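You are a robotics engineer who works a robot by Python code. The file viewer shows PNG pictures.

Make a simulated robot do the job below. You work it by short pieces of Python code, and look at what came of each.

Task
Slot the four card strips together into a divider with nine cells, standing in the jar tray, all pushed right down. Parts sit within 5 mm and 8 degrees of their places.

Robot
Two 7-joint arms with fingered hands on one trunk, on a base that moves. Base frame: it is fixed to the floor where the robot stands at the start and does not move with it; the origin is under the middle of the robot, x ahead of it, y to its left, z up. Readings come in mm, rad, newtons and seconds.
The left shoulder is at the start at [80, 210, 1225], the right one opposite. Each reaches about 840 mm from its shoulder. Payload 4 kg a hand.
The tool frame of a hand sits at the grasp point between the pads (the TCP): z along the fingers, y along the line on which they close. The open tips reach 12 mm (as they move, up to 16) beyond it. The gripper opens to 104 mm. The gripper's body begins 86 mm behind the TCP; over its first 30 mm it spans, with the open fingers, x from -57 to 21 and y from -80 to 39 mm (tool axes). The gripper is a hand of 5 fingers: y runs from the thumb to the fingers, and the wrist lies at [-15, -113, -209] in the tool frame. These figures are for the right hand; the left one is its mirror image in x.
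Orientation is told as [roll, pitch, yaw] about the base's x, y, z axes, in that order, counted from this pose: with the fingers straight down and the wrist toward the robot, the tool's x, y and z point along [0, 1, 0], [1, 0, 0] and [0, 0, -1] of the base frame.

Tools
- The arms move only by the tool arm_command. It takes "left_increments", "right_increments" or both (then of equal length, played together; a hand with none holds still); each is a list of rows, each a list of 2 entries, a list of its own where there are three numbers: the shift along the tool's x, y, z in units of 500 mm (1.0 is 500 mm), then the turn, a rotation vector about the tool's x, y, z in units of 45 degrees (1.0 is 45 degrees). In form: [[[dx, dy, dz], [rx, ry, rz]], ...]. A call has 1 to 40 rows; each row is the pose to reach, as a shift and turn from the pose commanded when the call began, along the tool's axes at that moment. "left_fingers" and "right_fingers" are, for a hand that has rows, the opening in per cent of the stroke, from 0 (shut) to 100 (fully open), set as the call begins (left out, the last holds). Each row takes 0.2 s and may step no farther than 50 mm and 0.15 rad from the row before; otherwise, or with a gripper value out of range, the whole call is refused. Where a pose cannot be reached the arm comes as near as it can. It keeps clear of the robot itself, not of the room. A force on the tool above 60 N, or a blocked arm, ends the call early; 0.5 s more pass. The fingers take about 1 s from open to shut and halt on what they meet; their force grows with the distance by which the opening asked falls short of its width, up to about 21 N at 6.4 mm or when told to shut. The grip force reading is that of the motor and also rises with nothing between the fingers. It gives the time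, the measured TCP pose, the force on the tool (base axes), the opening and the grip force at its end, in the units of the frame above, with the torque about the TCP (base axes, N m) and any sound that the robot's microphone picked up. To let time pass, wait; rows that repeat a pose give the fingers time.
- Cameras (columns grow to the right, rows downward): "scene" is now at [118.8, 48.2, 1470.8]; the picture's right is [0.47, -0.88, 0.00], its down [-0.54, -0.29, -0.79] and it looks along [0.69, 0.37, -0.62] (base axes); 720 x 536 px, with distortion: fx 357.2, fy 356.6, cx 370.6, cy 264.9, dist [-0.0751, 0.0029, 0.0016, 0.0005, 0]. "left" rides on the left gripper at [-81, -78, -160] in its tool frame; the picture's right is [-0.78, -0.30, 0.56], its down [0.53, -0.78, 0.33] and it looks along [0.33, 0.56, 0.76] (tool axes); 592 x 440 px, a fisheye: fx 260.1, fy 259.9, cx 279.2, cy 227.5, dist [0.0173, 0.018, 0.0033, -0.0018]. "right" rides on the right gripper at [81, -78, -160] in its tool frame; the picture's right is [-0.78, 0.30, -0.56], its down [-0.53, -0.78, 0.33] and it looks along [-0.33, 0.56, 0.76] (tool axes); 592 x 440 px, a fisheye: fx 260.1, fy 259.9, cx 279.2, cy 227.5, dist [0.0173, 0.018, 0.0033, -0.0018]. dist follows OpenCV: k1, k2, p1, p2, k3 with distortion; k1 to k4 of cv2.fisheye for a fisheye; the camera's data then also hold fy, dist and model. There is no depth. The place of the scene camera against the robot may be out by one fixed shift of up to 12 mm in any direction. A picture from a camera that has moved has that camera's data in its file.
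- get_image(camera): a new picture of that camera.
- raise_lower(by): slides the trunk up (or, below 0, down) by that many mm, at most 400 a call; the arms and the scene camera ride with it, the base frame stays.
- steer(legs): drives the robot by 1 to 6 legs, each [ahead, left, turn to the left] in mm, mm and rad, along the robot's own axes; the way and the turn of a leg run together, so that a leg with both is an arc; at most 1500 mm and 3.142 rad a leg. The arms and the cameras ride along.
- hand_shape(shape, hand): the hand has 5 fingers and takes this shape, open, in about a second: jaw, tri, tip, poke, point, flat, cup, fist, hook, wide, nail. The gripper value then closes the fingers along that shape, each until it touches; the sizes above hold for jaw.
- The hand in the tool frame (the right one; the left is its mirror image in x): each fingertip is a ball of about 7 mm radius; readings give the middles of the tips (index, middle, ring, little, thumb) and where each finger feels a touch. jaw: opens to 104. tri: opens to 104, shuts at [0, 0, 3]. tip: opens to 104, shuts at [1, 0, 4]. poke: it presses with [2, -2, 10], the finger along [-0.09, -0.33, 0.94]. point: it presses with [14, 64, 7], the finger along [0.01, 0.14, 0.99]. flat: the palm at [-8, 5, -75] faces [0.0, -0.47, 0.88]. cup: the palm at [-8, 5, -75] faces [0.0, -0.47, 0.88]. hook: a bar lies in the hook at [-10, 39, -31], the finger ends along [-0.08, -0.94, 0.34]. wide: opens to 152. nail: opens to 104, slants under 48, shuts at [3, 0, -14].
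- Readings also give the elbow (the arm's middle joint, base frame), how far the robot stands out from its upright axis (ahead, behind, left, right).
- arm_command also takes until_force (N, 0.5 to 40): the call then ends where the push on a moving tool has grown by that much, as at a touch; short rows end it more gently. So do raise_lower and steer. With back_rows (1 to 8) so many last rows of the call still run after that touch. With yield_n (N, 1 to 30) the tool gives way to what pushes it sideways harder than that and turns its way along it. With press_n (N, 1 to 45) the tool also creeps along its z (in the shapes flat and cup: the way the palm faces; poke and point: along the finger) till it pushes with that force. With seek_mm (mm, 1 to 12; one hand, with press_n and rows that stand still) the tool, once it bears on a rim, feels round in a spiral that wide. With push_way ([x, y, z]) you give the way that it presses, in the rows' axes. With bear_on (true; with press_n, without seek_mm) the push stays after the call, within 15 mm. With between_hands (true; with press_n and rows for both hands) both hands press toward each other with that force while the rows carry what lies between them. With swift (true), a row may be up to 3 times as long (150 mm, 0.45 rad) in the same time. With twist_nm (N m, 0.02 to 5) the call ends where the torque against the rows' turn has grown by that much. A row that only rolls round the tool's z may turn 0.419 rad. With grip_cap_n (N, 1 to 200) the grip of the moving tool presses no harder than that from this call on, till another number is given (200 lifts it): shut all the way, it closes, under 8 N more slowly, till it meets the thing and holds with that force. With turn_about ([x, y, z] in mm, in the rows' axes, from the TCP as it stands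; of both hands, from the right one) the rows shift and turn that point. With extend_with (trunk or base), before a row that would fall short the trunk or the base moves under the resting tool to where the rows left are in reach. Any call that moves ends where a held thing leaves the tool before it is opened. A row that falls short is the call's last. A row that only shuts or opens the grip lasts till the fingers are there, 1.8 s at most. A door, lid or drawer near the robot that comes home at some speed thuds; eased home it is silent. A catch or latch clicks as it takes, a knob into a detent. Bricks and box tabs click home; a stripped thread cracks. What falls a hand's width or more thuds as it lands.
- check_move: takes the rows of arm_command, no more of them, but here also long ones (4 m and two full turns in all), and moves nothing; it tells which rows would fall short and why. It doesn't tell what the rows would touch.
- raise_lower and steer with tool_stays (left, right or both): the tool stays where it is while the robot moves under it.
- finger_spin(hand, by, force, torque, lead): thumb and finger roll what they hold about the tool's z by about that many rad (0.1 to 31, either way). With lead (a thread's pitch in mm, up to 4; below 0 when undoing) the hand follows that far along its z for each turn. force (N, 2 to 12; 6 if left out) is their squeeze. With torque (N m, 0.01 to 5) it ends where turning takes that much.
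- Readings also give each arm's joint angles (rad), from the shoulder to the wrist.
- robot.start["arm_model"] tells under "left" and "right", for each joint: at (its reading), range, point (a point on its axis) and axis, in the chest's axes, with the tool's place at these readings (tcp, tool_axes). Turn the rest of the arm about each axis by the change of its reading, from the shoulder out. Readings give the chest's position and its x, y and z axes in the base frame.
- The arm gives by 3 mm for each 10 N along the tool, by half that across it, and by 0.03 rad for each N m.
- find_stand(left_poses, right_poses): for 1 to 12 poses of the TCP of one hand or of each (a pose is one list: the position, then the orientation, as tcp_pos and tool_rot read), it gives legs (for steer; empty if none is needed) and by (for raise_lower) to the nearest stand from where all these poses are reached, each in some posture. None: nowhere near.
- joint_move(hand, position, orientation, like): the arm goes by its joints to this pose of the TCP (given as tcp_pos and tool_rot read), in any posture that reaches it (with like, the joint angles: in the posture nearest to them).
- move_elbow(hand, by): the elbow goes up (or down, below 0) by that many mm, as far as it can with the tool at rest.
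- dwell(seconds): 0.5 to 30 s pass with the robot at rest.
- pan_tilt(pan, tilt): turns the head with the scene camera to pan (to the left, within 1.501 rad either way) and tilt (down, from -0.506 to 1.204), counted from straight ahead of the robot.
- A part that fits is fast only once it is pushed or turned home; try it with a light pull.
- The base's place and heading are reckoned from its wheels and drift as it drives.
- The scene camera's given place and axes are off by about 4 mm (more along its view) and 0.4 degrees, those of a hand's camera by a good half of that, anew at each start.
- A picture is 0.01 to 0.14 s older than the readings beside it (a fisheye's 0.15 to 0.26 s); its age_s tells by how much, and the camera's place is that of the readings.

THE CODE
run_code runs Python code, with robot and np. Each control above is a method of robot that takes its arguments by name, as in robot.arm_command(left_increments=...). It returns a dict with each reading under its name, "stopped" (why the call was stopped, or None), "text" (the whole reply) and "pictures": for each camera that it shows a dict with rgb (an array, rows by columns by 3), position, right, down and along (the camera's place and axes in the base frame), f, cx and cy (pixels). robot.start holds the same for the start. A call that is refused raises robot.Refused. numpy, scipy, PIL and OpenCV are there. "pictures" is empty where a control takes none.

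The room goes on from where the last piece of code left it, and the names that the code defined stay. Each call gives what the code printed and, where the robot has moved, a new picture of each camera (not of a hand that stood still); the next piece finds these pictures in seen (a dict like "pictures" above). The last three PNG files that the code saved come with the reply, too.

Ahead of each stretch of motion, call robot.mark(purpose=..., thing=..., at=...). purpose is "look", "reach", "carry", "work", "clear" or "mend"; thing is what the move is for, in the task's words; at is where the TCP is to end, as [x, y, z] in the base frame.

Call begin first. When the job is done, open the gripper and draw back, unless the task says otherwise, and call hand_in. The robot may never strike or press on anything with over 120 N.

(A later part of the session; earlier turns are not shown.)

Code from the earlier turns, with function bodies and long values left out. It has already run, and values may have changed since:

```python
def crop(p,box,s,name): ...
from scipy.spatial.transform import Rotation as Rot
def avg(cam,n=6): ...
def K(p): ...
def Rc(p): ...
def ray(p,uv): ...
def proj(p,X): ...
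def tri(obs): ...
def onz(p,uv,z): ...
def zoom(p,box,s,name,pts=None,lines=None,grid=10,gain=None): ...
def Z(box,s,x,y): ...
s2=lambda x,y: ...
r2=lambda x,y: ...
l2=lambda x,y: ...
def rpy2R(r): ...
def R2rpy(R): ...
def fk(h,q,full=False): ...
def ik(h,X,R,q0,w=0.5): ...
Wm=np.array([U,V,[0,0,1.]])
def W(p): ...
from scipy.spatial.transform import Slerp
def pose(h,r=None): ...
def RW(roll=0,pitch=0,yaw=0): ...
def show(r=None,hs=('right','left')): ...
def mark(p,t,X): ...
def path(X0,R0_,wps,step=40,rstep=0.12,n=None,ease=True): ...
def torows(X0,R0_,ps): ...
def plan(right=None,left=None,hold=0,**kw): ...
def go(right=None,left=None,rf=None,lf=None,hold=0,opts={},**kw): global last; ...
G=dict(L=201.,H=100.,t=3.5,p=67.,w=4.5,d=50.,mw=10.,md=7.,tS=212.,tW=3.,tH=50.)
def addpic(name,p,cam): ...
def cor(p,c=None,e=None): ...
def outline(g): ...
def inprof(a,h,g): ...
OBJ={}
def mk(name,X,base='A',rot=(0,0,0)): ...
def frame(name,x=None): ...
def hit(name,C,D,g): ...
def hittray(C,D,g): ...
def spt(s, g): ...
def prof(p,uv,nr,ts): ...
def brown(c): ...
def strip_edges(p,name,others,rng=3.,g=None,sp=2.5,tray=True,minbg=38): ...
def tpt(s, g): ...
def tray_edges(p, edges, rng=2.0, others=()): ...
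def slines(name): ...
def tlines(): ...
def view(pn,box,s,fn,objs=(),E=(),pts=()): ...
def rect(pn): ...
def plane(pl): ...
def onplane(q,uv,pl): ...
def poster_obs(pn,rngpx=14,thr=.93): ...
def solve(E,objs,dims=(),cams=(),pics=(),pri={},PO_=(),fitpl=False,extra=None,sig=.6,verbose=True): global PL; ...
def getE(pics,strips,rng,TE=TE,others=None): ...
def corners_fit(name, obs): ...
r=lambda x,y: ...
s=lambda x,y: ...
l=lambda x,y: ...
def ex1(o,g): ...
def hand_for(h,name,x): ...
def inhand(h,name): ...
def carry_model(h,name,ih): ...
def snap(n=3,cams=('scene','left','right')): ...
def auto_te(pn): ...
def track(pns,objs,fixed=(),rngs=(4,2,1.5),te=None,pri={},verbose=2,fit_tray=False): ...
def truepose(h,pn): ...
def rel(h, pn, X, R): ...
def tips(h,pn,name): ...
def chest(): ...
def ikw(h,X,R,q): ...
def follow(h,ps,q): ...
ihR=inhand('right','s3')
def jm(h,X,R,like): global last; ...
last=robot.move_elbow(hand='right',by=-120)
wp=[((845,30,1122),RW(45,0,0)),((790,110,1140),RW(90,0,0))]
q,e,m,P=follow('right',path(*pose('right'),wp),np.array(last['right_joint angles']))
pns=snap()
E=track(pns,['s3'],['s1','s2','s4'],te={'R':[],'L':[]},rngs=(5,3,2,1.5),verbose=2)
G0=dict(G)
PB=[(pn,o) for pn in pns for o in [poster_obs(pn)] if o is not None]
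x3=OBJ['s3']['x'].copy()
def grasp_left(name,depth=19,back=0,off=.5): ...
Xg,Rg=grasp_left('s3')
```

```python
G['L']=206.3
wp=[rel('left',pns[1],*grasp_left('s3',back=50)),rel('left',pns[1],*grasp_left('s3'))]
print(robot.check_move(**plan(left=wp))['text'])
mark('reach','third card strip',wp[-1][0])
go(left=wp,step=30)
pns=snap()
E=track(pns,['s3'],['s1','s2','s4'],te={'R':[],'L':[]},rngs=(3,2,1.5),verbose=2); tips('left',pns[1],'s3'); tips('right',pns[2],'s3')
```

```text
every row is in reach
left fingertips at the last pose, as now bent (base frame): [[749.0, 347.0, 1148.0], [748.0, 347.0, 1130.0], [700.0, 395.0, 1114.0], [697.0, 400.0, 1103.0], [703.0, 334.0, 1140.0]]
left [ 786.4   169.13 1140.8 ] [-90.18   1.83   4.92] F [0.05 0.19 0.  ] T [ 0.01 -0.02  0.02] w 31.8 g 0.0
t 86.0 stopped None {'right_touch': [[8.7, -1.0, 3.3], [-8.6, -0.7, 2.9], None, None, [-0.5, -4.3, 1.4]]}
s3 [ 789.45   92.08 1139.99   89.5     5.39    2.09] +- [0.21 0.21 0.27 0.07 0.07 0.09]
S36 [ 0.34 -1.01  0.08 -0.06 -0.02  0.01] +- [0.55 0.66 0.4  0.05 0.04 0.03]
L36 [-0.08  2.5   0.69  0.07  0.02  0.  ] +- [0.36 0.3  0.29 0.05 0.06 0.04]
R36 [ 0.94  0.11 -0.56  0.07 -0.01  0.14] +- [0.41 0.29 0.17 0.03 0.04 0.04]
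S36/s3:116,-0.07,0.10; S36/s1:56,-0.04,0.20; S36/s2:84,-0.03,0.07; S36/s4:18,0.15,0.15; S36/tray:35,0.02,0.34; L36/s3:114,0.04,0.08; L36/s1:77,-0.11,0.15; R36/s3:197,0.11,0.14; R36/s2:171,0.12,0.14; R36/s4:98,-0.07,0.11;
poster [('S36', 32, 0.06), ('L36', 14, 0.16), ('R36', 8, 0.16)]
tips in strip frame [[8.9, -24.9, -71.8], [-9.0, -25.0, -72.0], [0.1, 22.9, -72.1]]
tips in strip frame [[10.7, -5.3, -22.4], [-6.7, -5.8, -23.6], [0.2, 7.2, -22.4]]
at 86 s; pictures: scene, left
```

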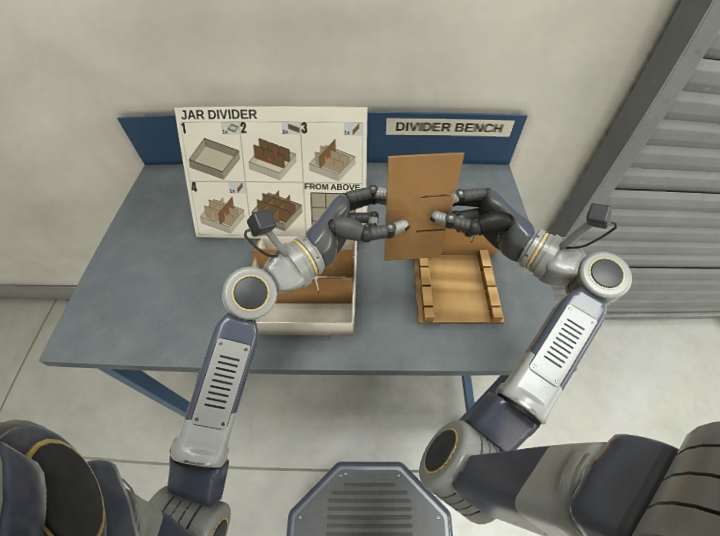

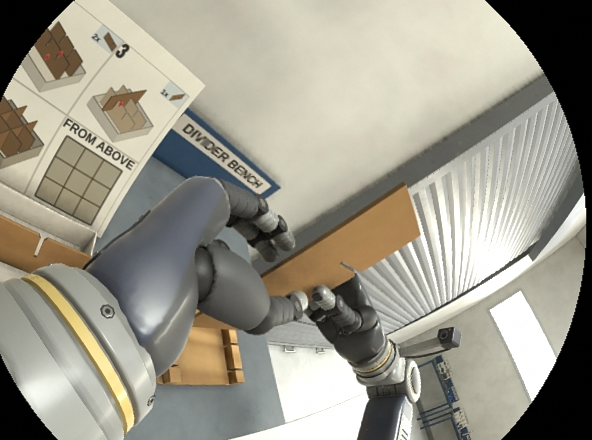

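```python
last=robot.arm_command(left_increments=[[[0,0,0],[0,0,0]]]*2,left_fingers=1,grip_cap_n=14); show(last); print(last['left_fingertips'])
tc=last.get('left_touch')
if tc and all(tc[i] is not None for i in(0,1,4)) and last['left_gripper_force']>8:
    X,R=pose('right'); mark('clear','third card strip',X-R[:,2]*50)
    last=robot.arm_command(right_increments=torows(X,R,[(X,R),(X,R),(X-R[:,2]*10,R),(X-R[:,2]*30,R),(X-R[:,2]*50,R)]),right_fingers=24); show(last); print(last['left_fingertips'])
    pns=snap()
    E=track(pns,['s3'],['s1','s2','s4'],te={'R':[],'L':[]},rngs=(6,4,2,1.5),verbose=1); tips('left',pns[1],'s3'); ihL=inhand('left','s3'); print(ihL)
```

```text
right [ 789.52  112.8  1141.5 ] [89.78  0.11 -0.18] F [0.21 0.46 0.5 ] T [ 0.01 -0.02 -0.02] w 1.2 g 11.9
left [ 786.13  167.13 1140.1 ] [-90.18   1.83   4.92] F [-0.91 -1.22  0.1 ] T [ 0.02  0.01 -0.01] w 0.0 g 13.6
t 87.9 stopped None {'left_mean force': [-0.26, -0.04, -0.12], 'left_touch': [[-8.4, 1.2, 3.3], [8.2, -0.1, 4.0], None, None, [-0.4, -2.1, 3.4]], 'right_mean force': [0.0, 0.21, 0.02], 'right_touch': [[9.0, 0.3, 3.1], [-7.6, -0.9, 3.2], None, None, [-0.6, -4.6, 1.2]]}
[[-7.9, 6.2, 3.9], [8.1, 5.5, 3.5], [25.4, -7.1, -58.9], [35.6, -8.0, -65.1], [0.9, -7.4, 2.7]]
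right [ 790.65   61.05 1140.2 ] [89.9   0.   -0.12] F [-0.46 -0.2  -0.6 ] T [ 0.01 -0.    0.02] w 26.6 g 0.1
left [ 786.38  166.87 1140.  ] [-90.18   1.83   4.92] F [-0.02 -0.1  -0.4 ] T [ 0.02  0.01 -0.02] w 0.0 g 13.9
t 90.2 stopped None {'left_touch': [[-9.1, 0.4, 2.6], [7.4, -0.5, 4.4], None, None, [0.2, -3.2, 3.1]]}
[[-8.1, 6.5, 3.3], [9.0, 5.7, 3.5], [24.9, -4.7, -64.6], [36.7, -5.5, -70.5], [0.9, -7.4, 2.7]]
s3 [ 788.16   92.33 1140.78   88.46    5.18   -3.45] +- [0.21 0.21 0.29 0.07 0.07 0.09]
S37/s3:125,-0.17,0.18; S37/s1:56,-0.03,0.17; S37/s2:82,-0.01,0.08; S37/s4:50,0.06,0.12; S37/tray:27,-0.27,0.37; L37/s3:175,0.03,0.13; L37/s1:77,-0.08,0.14; R37/s3:196,0.15,0.17; R37/s2:157,0.14,0.14; R37/s4:77,-0.10,0.13;
poster [('S37', 31, 0.08), ('L37', 14, 0.17), ('R37', 14, 0.16)]
tips in strip frame [[7.2, -3.9, -71.6], [-9.9, -4.2, -71.7], [-2.6, 9.4, -71.5]]
(array([-0.39, -4.64, 74.42]), array([[-1.  , -0.06, -0.02],
       [ 0.07, -1.  , -0.07],
       [-0.01, -0.07,  1.  ]]))
at 90 s; pictures: scene, right, left
```

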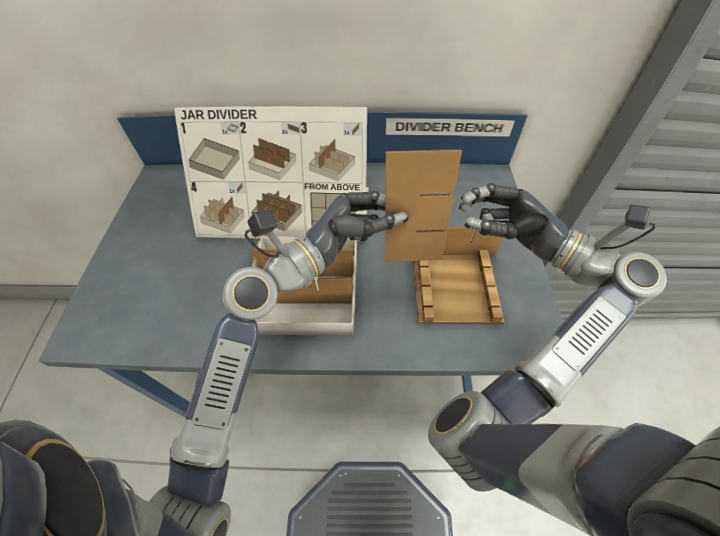

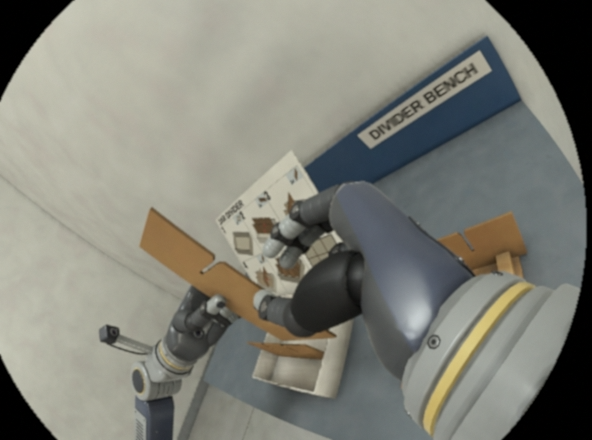

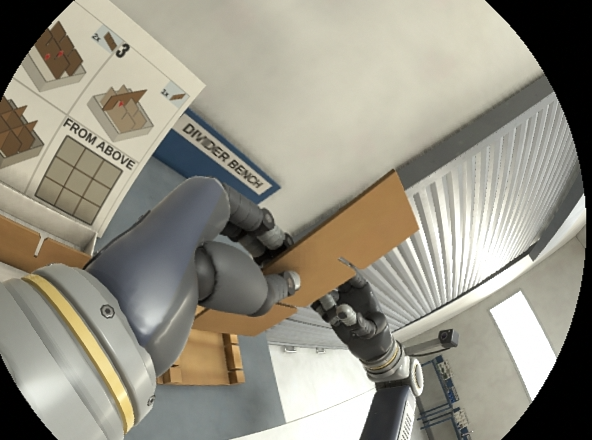

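```python
BB=np.array([[-1,0,0],[0,1,0],[0,0,-1.]]).T
def rebase(name,B):
    X,R=frame(name); OBJ[name]['B']=B; OBJ[name]['x']=np.r_[X,np.degrees(Rot.from_matrix(R@B.T).as_rotvec())]
rebase('s3',BB)
def slots(name):
    X,R=frame(name); return [X+R[:,0]*s*G['p']/2 for s in(1,-1)]
def btarget(i):
    a=slots('s2')[i]; b=slots('s1')[i]; c=(a+b)/2; return c[0],c[1],np.degrees(np.arctan2(b[1]-a[1],b[0]-a[0])),np.linalg.norm(b-a)
print(slots('s1'),slots('s2'),btarget(0),btarget(1))
u,v,yw,_=btarget(0)
w2=hand_for('left','s3',(u,v,1020,0,0,yw)); w3=hand_for('left','s3',(u,v,968,0,0,yw)); print(w3[0],np.degrees(R2rpy(w3[1])))
X,R=pose('left'); Rm=Slerp([0,1],Rot.from_matrix([R,w2[1]]))(.55).as_matrix()
wp=[((810,300,1140),Rm),w2,w3]
ps=path(X,R,wp); print([round((np.array([[a,0,z] for a in(-103,103) for z in(-20,76)])@R_.T+X_)[:,2].min()) for X_,R_ in ps])
q,e,m,P=follow('left',ps,np.array(last['left_joint angles'])); print(q,e,m,P[3])
print(robot.check_move(**plan(left=wp))['text'])
mark('carry','third card strip',w3[0]-[0,0,112])
go(left=wp); print(last['left_joint angles'],last['left_fingertips'])
carry_model('left','s3',ihL); pns=snap()
view(pns[0],(220,170,380,345),6,'a.png',['s3','s1','s2','tray'])
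view(pns[1],(130,100,530,440),3,'b.png',['s3','s1','s2','tray'])
view(pns[2],(180,230,380,410),5,'c.png',['s3','s1','s2','tray'])
```

```text
[array([867.02, 382.95, 950.3 ]), array([866.65, 313.15, 950.5 ])] [array([796.24, 383.9 , 950.98]), array([796.49, 314.1 , 951.03])] (np.float64(831.6294727734792), np.float64(383.42449394303793), np.float64(-0.766068220282157), np.float64(70.79608903482459)) (np.float64(831.568199764303), np.float64(313.6271646373905), np.float64(-0.7722685708687184), np.float64(70.16619721802485))
[ 830.61  383.79 1042.56] [  1.11  -3.78 -94.55]
[1036, 1033, 1029, 1027, 1024, 1023, 1022, 1021, 1021, 1021, 1022, 1024, 1026, 1028, 1029, 1030, 1031, 1031, 1030, 1029, 1027, 1024, 1011, 983, 965]
[ 0.77  1.24 -1.3   1.19  1.84 -1.47 -1.3 ] 0.0005884103941960454 0.42553184184370285 [ 579.24  629.92 1202.41]
every row is in reach
left fingertips at the last pose, as now bent (base frame): [[712.0, 558.0, 1038.0], [729.0, 561.0, 1037.0], [741.0, 578.0, 1106.0], [753.0, 580.0, 1111.0], [718.0, 572.0, 1037.0]]
left [ 830.56  385.06 1040.9 ] [  0.74  -4.18 -94.66] F [-0.31 -0.03 -0.9 ] T [ 0.01 -0.02 -0.01] w 0.0 g 13.8
t 96.4 stopped None {'left_touch': [[-9.9, 0.5, 2.3], [6.0, -0.8, 2.3], None, None, [-1.3, -1.6, 3.1]]}
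[0.663, 1.026, -0.915, 1.206, 1.504, -1.696, -1.271] [[-8.7, 7.0, 4.4], [5.8, 3.9, 4.2], [24.9, -4.7, -64.6], [36.7, -5.5, -70.5], [-1.4, -7.5, 3.4]]
at 96 s; pictures: scene, left, a.png, b.png, c.png
```

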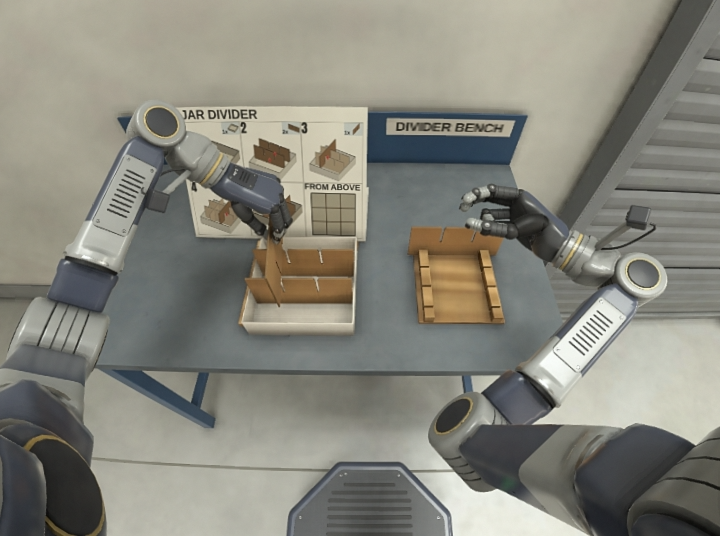

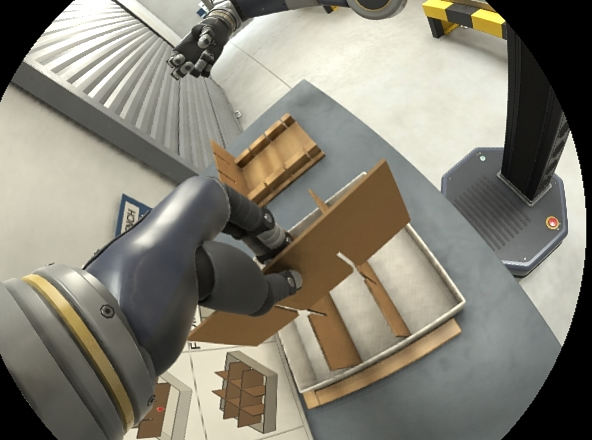

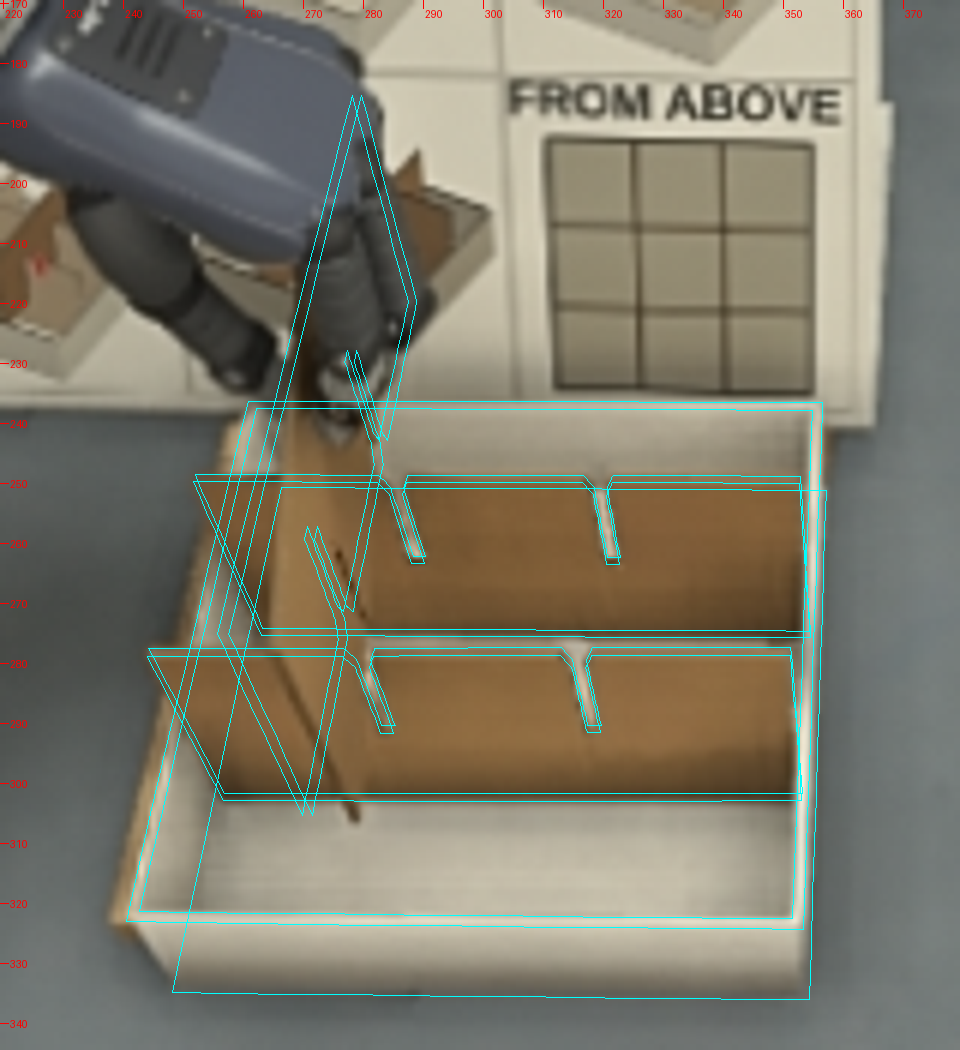

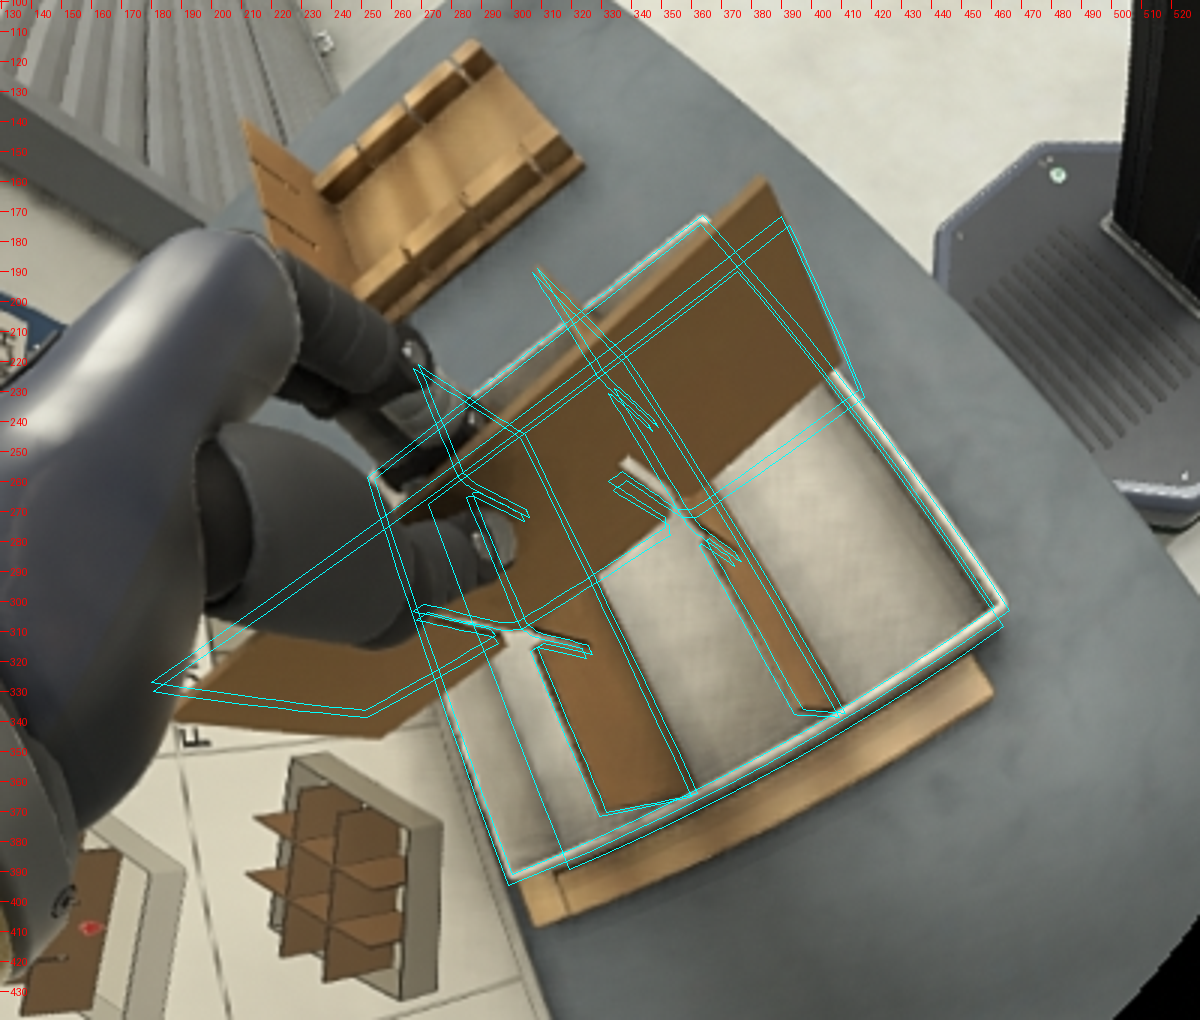

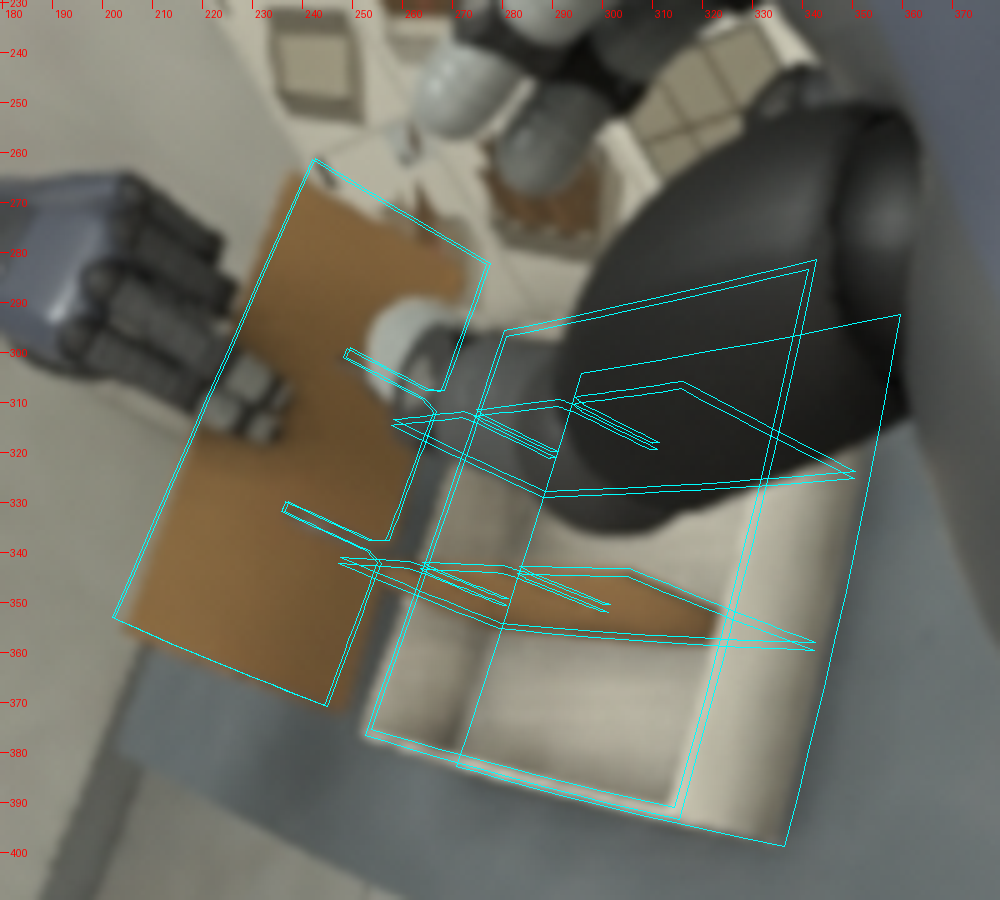

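```python
l=lambda x,y:Z((130,100),3,x,y); r=lambda x,y:Z((180,230),5,x,y); s=lambda x,y:Z((220,170),6,x,y)
corners_fit('s3',[(pns[1],(1,-1),l(766,182)),(pns[1],(1,0),l(840,366)),(pns[1],(-1,0),l(384,738)),(pns[1],(-1,-1),l(173,718)),(pns[2],(-1,-1),r(290,175)),(pns[2],(1,-1),r(128,632)),(pns[2],(1,0),r(343,714)),(pns[0],(1,0),s(356,824))])
TEB={'L':[(1,0,1,(-.9,.9)),(1,1,-1),(2,0,1,(-.9,.9)),(2,1,-1),(3,0,1,(-.9,-.3)),(3,1,-1,(-.9,-.3))],'R':[(2,0,1),(2,1,-1)],'S':[(3,0,1,(-.8,.4)),(3,1,-1,(-.8,.4)),(1,0,1,(-.3,.9)),(2,1,-1,(-.9,.9))]}
E=track(pns,['s3'],['s1','s2','s4'],te=TEB,rngs=(4,3,2,1.5),verbose=2); tips('left',pns[1],'s3'); ihL=inhand('left','s3'); print(ihL)
print(slots('s3'))
view(pns[1],(160,140,480,410),3.8,'b.png',['s3','s1','s2','tray'],E)
```

```text
[828.35 383.36 964.39  -0.57  -0.41   6.23] 1.6468513663844817
s3 [829.84 383.01 965.1   -0.96  -0.64   6.23] +- [0.11 0.12 0.2  0.09 0.09 0.06]
S38 [ 0.11 -0.39  0.02 -0.03 -0.01  0.01] +- [0.59 0.7  0.32 0.05 0.04 0.02]
L38 [-0.06  1.89  0.1   0.03 -0.08  0.02] +- [0.29 0.27 0.15 0.05 0.04 0.03]
R38 [ 1.8  -0.57  1.07 -0.09  0.1   0.15] +- [0.57 0.36 0.18 0.04 0.05 0.05]
S38/s3:32,-0.10,0.18; S38/s1:98,0.02,0.10; S38/s2:119,0.05,0.08; S38/s4:119,0.03,0.08; S38/tray:85,-0.10,0.13; L38/s3:200,0.01,0.08; L38/s1:91,0.02,0.06; L38/s2:129,-0.03,0.10; L38/s4:88,0.05,0.10; L38/tray:149,-0.13,0.29; R38/s3:165,0.08,0.12; R38/s2:156,0.16,0.16; R38/s4:79,-0.03,0.06; R38/tray:92,-0.10,0.42;
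poster [('S38', 27, 0.06), ('L38', 5, 0.29), ('R38', 12, 0.11)]
tips in strip frame [[6.7, -3.9, -71.2], [-8.1, -3.6, -71.3], [-3.2, 9.0, -71.4]]
(array([-1.53, -3.44, 75.74]), array([[-0.98, -0.19,  0.  ],
       [ 0.19, -0.98, -0.06],
       [ 0.01, -0.06,  1.  ]]))
[array([795.15, 379.22, 964.74]), array([864.54, 386.8 , 965.45])]
at 96 s; pictures: b.png
```

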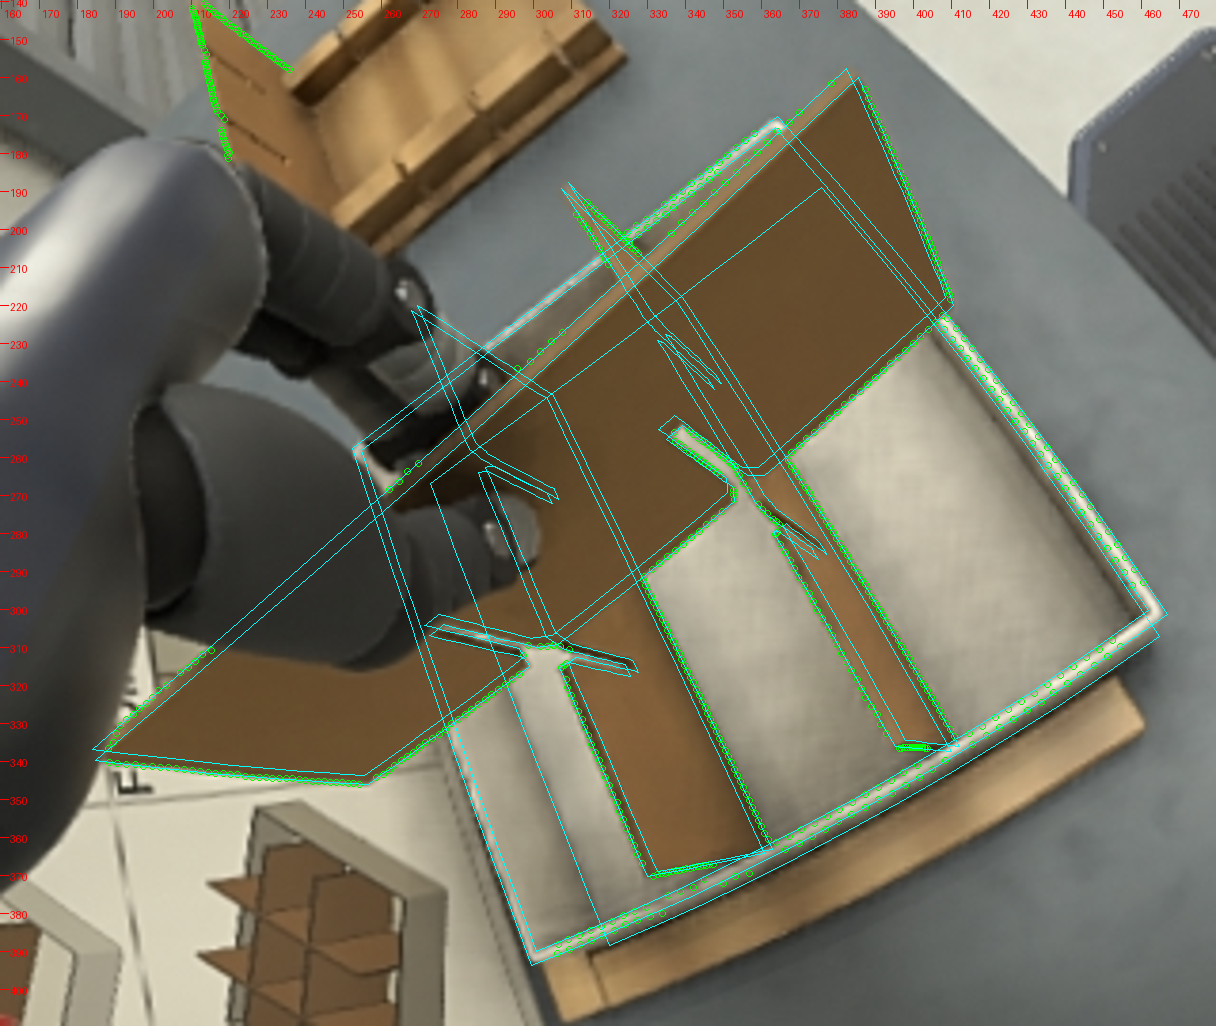

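```python
def step_b(name,xs,fixed,opts={},hold=0,rngs=(4,3,2,1.5),free=(),te=None,show_=True):
    global last,pns,E
    ih=inhand('left',name)
    ws=[hand_for('left',name,x) for x in xs]; ws+=[ws[-1]]*hold
    last=robot.arm_command(left_increments=torows(*pose('left'),ws),**opts); show(last,['left']); print(last['left_fingertips'])
    carry_model('left',name,ih); pns=snap()
    E=track(pns,[name]+list(free),fixed,te=te or TEB,rngs=rngs,verbose=1); tips('left',pns[1],name); print('slots',slots(name))
    if show_: view(pns[1],(160,140,500,420),3.6,'b.png',[name]+[f for f in list(fixed)+list(free)],E)
step_b('s3',[(830.3,383.1,963.5,-.7,-.5,4.5),(831.1,383.3,960,-.3,-.2,1.5),(831.6,383.4,956,0,0,-.77)],['s1','s2','s4'])
```

```text
left [ 833.13  382.91 1032.2 ] [   0.11   -3.15 -101.76] F [-0.01  0.41 -0.1 ] T [-0.01  0.02  0.02] w 0.0 g 13.4
t 97.5 stopped None {'left_touch': [[-10.1, 2.3, 4.6], [5.7, -1.3, 3.4], None, None, [-1.0, -2.8, 3.7]]}
[[-8.7, 7.0, 4.4], [5.8, 3.9, 4.2], [24.9, -4.7, -64.6], [36.7, -5.5, -70.5], [-1.4, -7.5, 3.4]]
s3 [832.02 382.83 957.72   0.06  -0.06  -0.7 ] +- [0.11 0.12 0.21 0.1  0.09 0.06]
S39/s3:41,-0.05,0.16; S39/s1:95,0.02,0.07; S39/s2:119,0.01,0.05; S39/s4:118,0.04,0.08; S39/tray:82,-0.07,0.15; L39/s3:191,0.01,0.10; L39/s1:90,-0.03,0.07; L39/s2:123,-0.01,0.10; L39/s4:65,-0.03,0.09; L39/tray:157,-0.12,0.31; R39/s3:182,0.09,0.12; R39/s2:150,0.17,0.18; R39/s4:79,-0.02,0.07; R39/tray:92,-0.09,0.40;
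poster [('S39', 25, 0.05), ('L39', 4, 0.3), ('R39', 12, 0.12)]
tips in strip frame [[7.8, -4.9, -70.9], [-7.0, -4.6, -71.0], [-2.1, 8.0, -71.1]]
slots [array([797.12, 383.26, 957.68]), array([866.91, 382.4 , 957.75])]
at 97 s; pictures: scene, left, b.png
```

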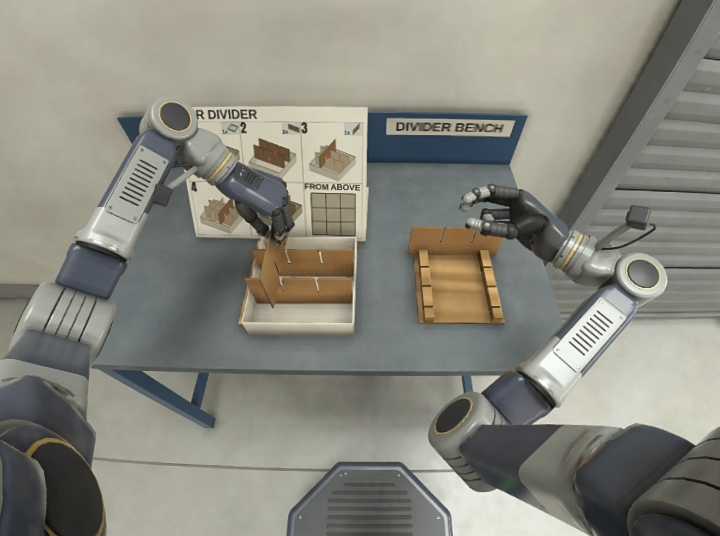

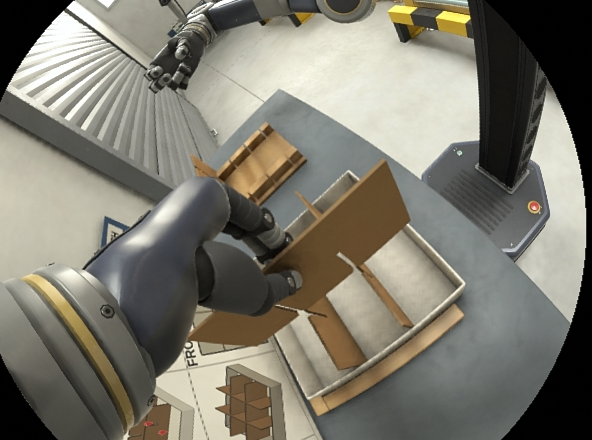

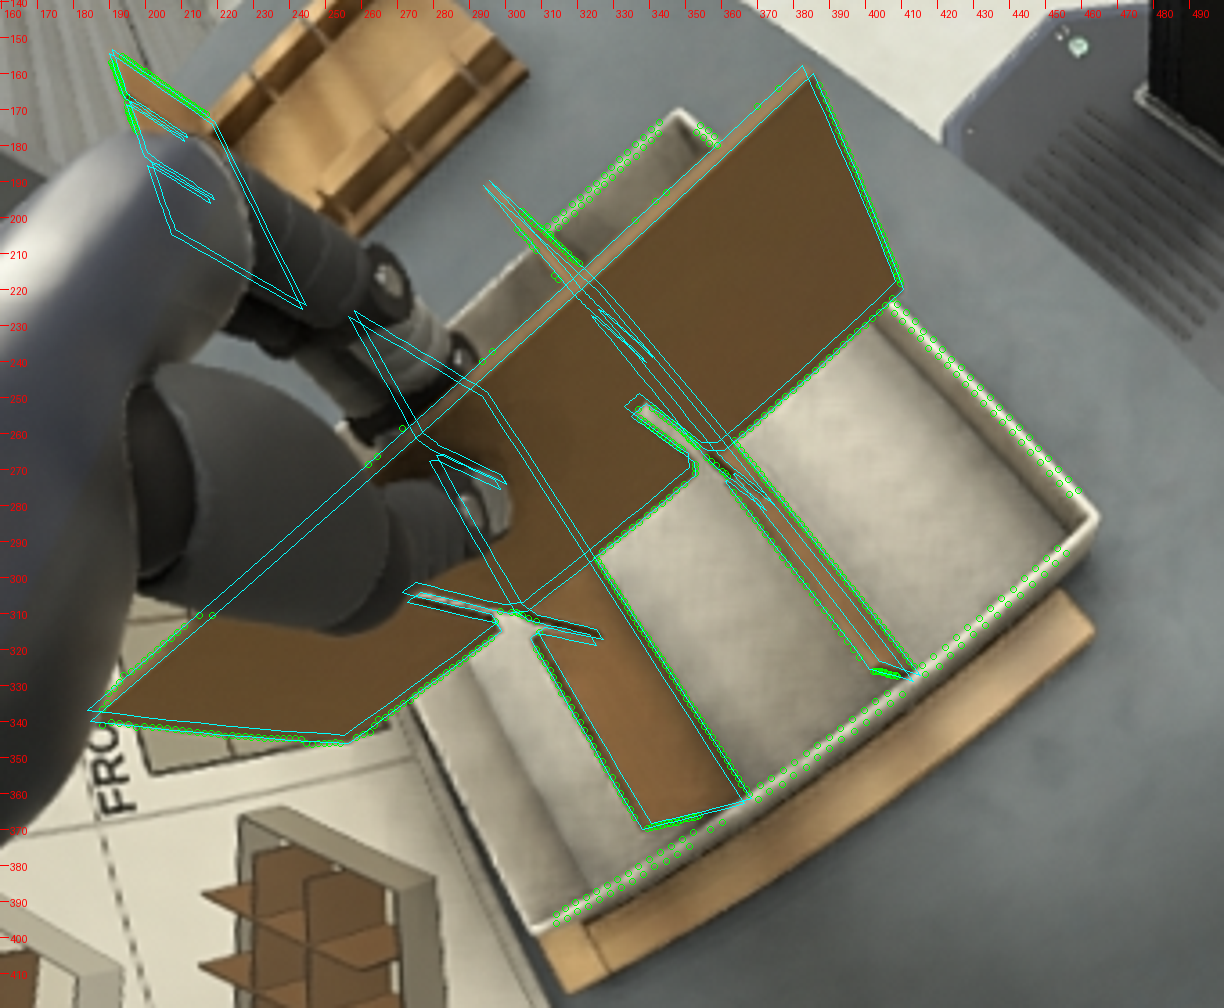

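```python
mark('work','third card strip',pose('left')[0]-[0,0,102])
step_b('s3',[(831.6,383.3,z,0,0,-.77) for z in(954,949,944,938,931,924,917,912,909)],['s1','s2','s4'],opts=dict(until_force=2.5))
```

```text
left [833.3  384.92 984.1 ] [   0.11   -3.15 -101.65] F [ 0.61 -0.04  0.5 ] T [-0.01 -0.01  0.01] w 0.0 g 14.6
t 100.0 stopped None {'left_touch': [[-10.2, 1.7, 3.9], [5.6, -1.5, 3.3], None, None, [-0.6, -2.2, 2.1]]}
[[-8.7, 7.0, 4.4], [5.8, 3.9, 4.2], [24.9, -4.7, -64.6], [36.7, -5.5, -70.5], [-1.4, -7.5, 3.4]]
s3 [831.72 383.9  909.17   0.03  -0.15  -0.84] +- [0.12 0.11 0.22 0.09 0.11 0.07]
S40/s3:40,0.09,0.09; S40/s1:88,-0.08,0.19; S40/s2:110,0.00,0.08; S40/s4:119,0.03,0.06; S40/tray:81,-0.04,0.20; L40/s3:171,0.01,0.08; L40/s1:74,-0.16,0.17; L40/s2:134,-0.08,0.13; L40/s4:85,0.05,0.07; L40/tray:164,-0.06,0.47; R40/s3:152,0.02,0.16; R40/s2:104,0.22,0.22; R40/s4:79,-0.01,0.06; R40/tray:66,-0.23,0.36;
poster [('S40', 26, 0.06), ('L40', 3, 0.42), ('R40', 13, 0.13)]
tips in strip frame [[6.2, -5.3, -71.3], [-8.6, -4.9, -71.4], [-3.7, 7.6, -71.5]]
slots [array([796.82, 384.4 , 909.08]), array([866.61, 383.39, 909.26])]
at 100 s; pictures: scene, left, b.png
```

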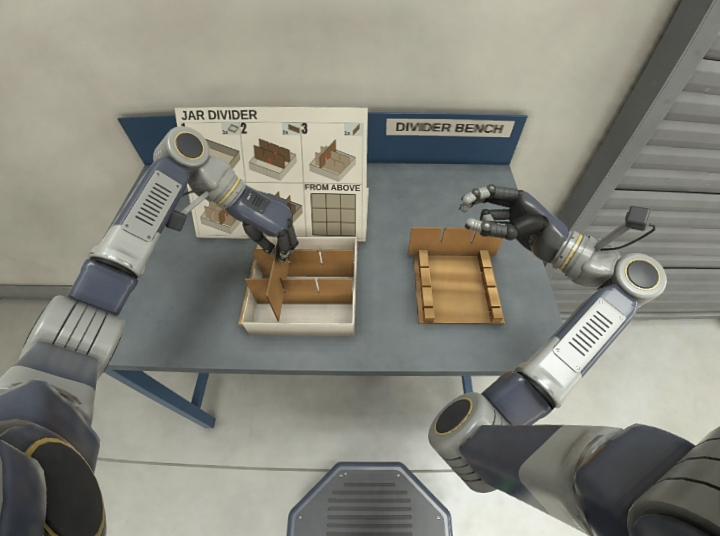

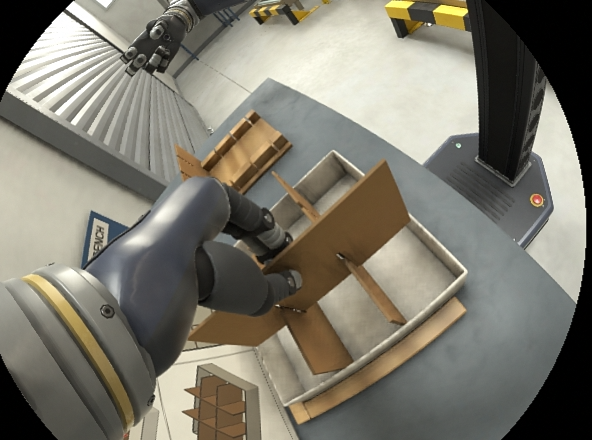

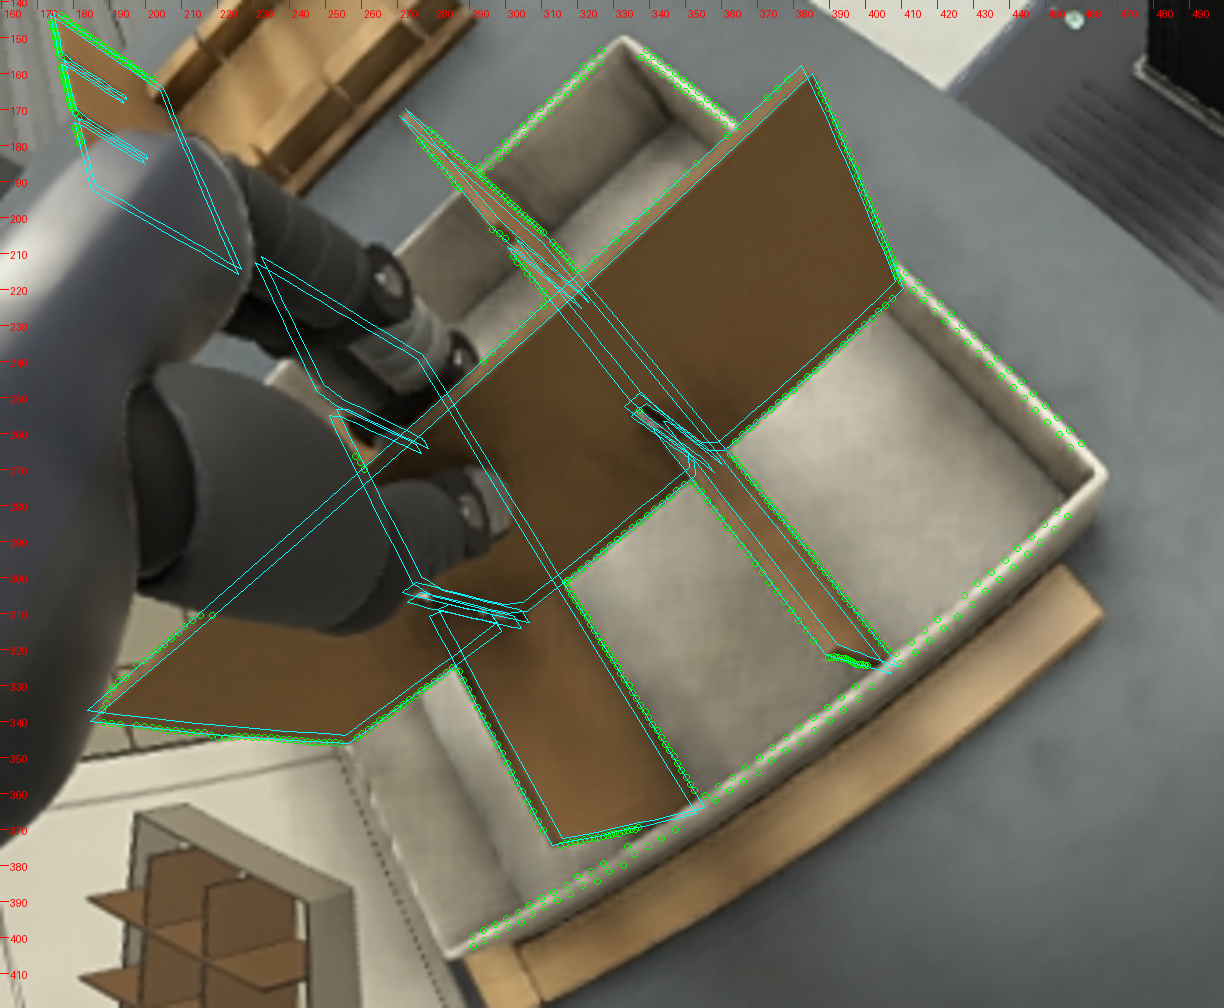

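```python
step_b('s3',[(831.5,383.5,z,0,0,-.77) for z in(906,903,900,896,890,883,876,869,863,859,856.5,855,854)],['s1','s2','s4'],opts=dict(until_force=5))
```

```text
left [833.64 384.64 929.2 ] [   0.23   -3.15 -101.65] F [-0.84 -0.93  2.5 ] T [-0.02  0.06  0.  ] w 0.0 g 14.1
t 103.2 stopped None {'left_touch': [[-11.3, 2.8, 3.9], [5.9, -1.0, 3.3], None, None, [-0.6, -2.1, 3.7]]}
[[-10.0, 7.1, 3.6], [5.8, 3.9, 4.2], [24.9, -4.7, -64.6], [36.7, -5.5, -70.5], [-1.4, -7.5, 3.4]]
s3 [831.89 383.69 855.39   0.22  -0.23  -1.45] +- [0.15 0.14 0.23 0.1  0.13 0.08]
S41/s3:37,0.11,0.17; S41/s1:68,-0.11,0.14; S41/s2:105,0.02,0.09; S41/s4:118,0.04,0.08; S41/tray:76,-0.11,0.19; L41/s3:131,0.01,0.09; L41/s1:53,-0.09,0.25; L41/s2:133,-0.09,0.13; L41/s4:111,0.05,0.10; L41/tray:153,-0.08,0.44; R41/s3:89,0.08,0.17; R41/s2:67,0.15,0.16; R41/s4:77,-0.02,0.08; R41/tray:32,-0.10,0.36;
poster [('S41', 26, 0.05), ('L41', 1, 0.41), ('R41', 14, 0.16)]
tips in strip frame [[9.1, -3.5, -70.7], [-7.0, -3.1, -70.0], [-1.9, 9.4, -70.1]]
slots [array([797.  , 384.57, 855.26]), array([866.78, 382.8 , 855.53])]
at 103 s; pictures: scene, left, b.png
```

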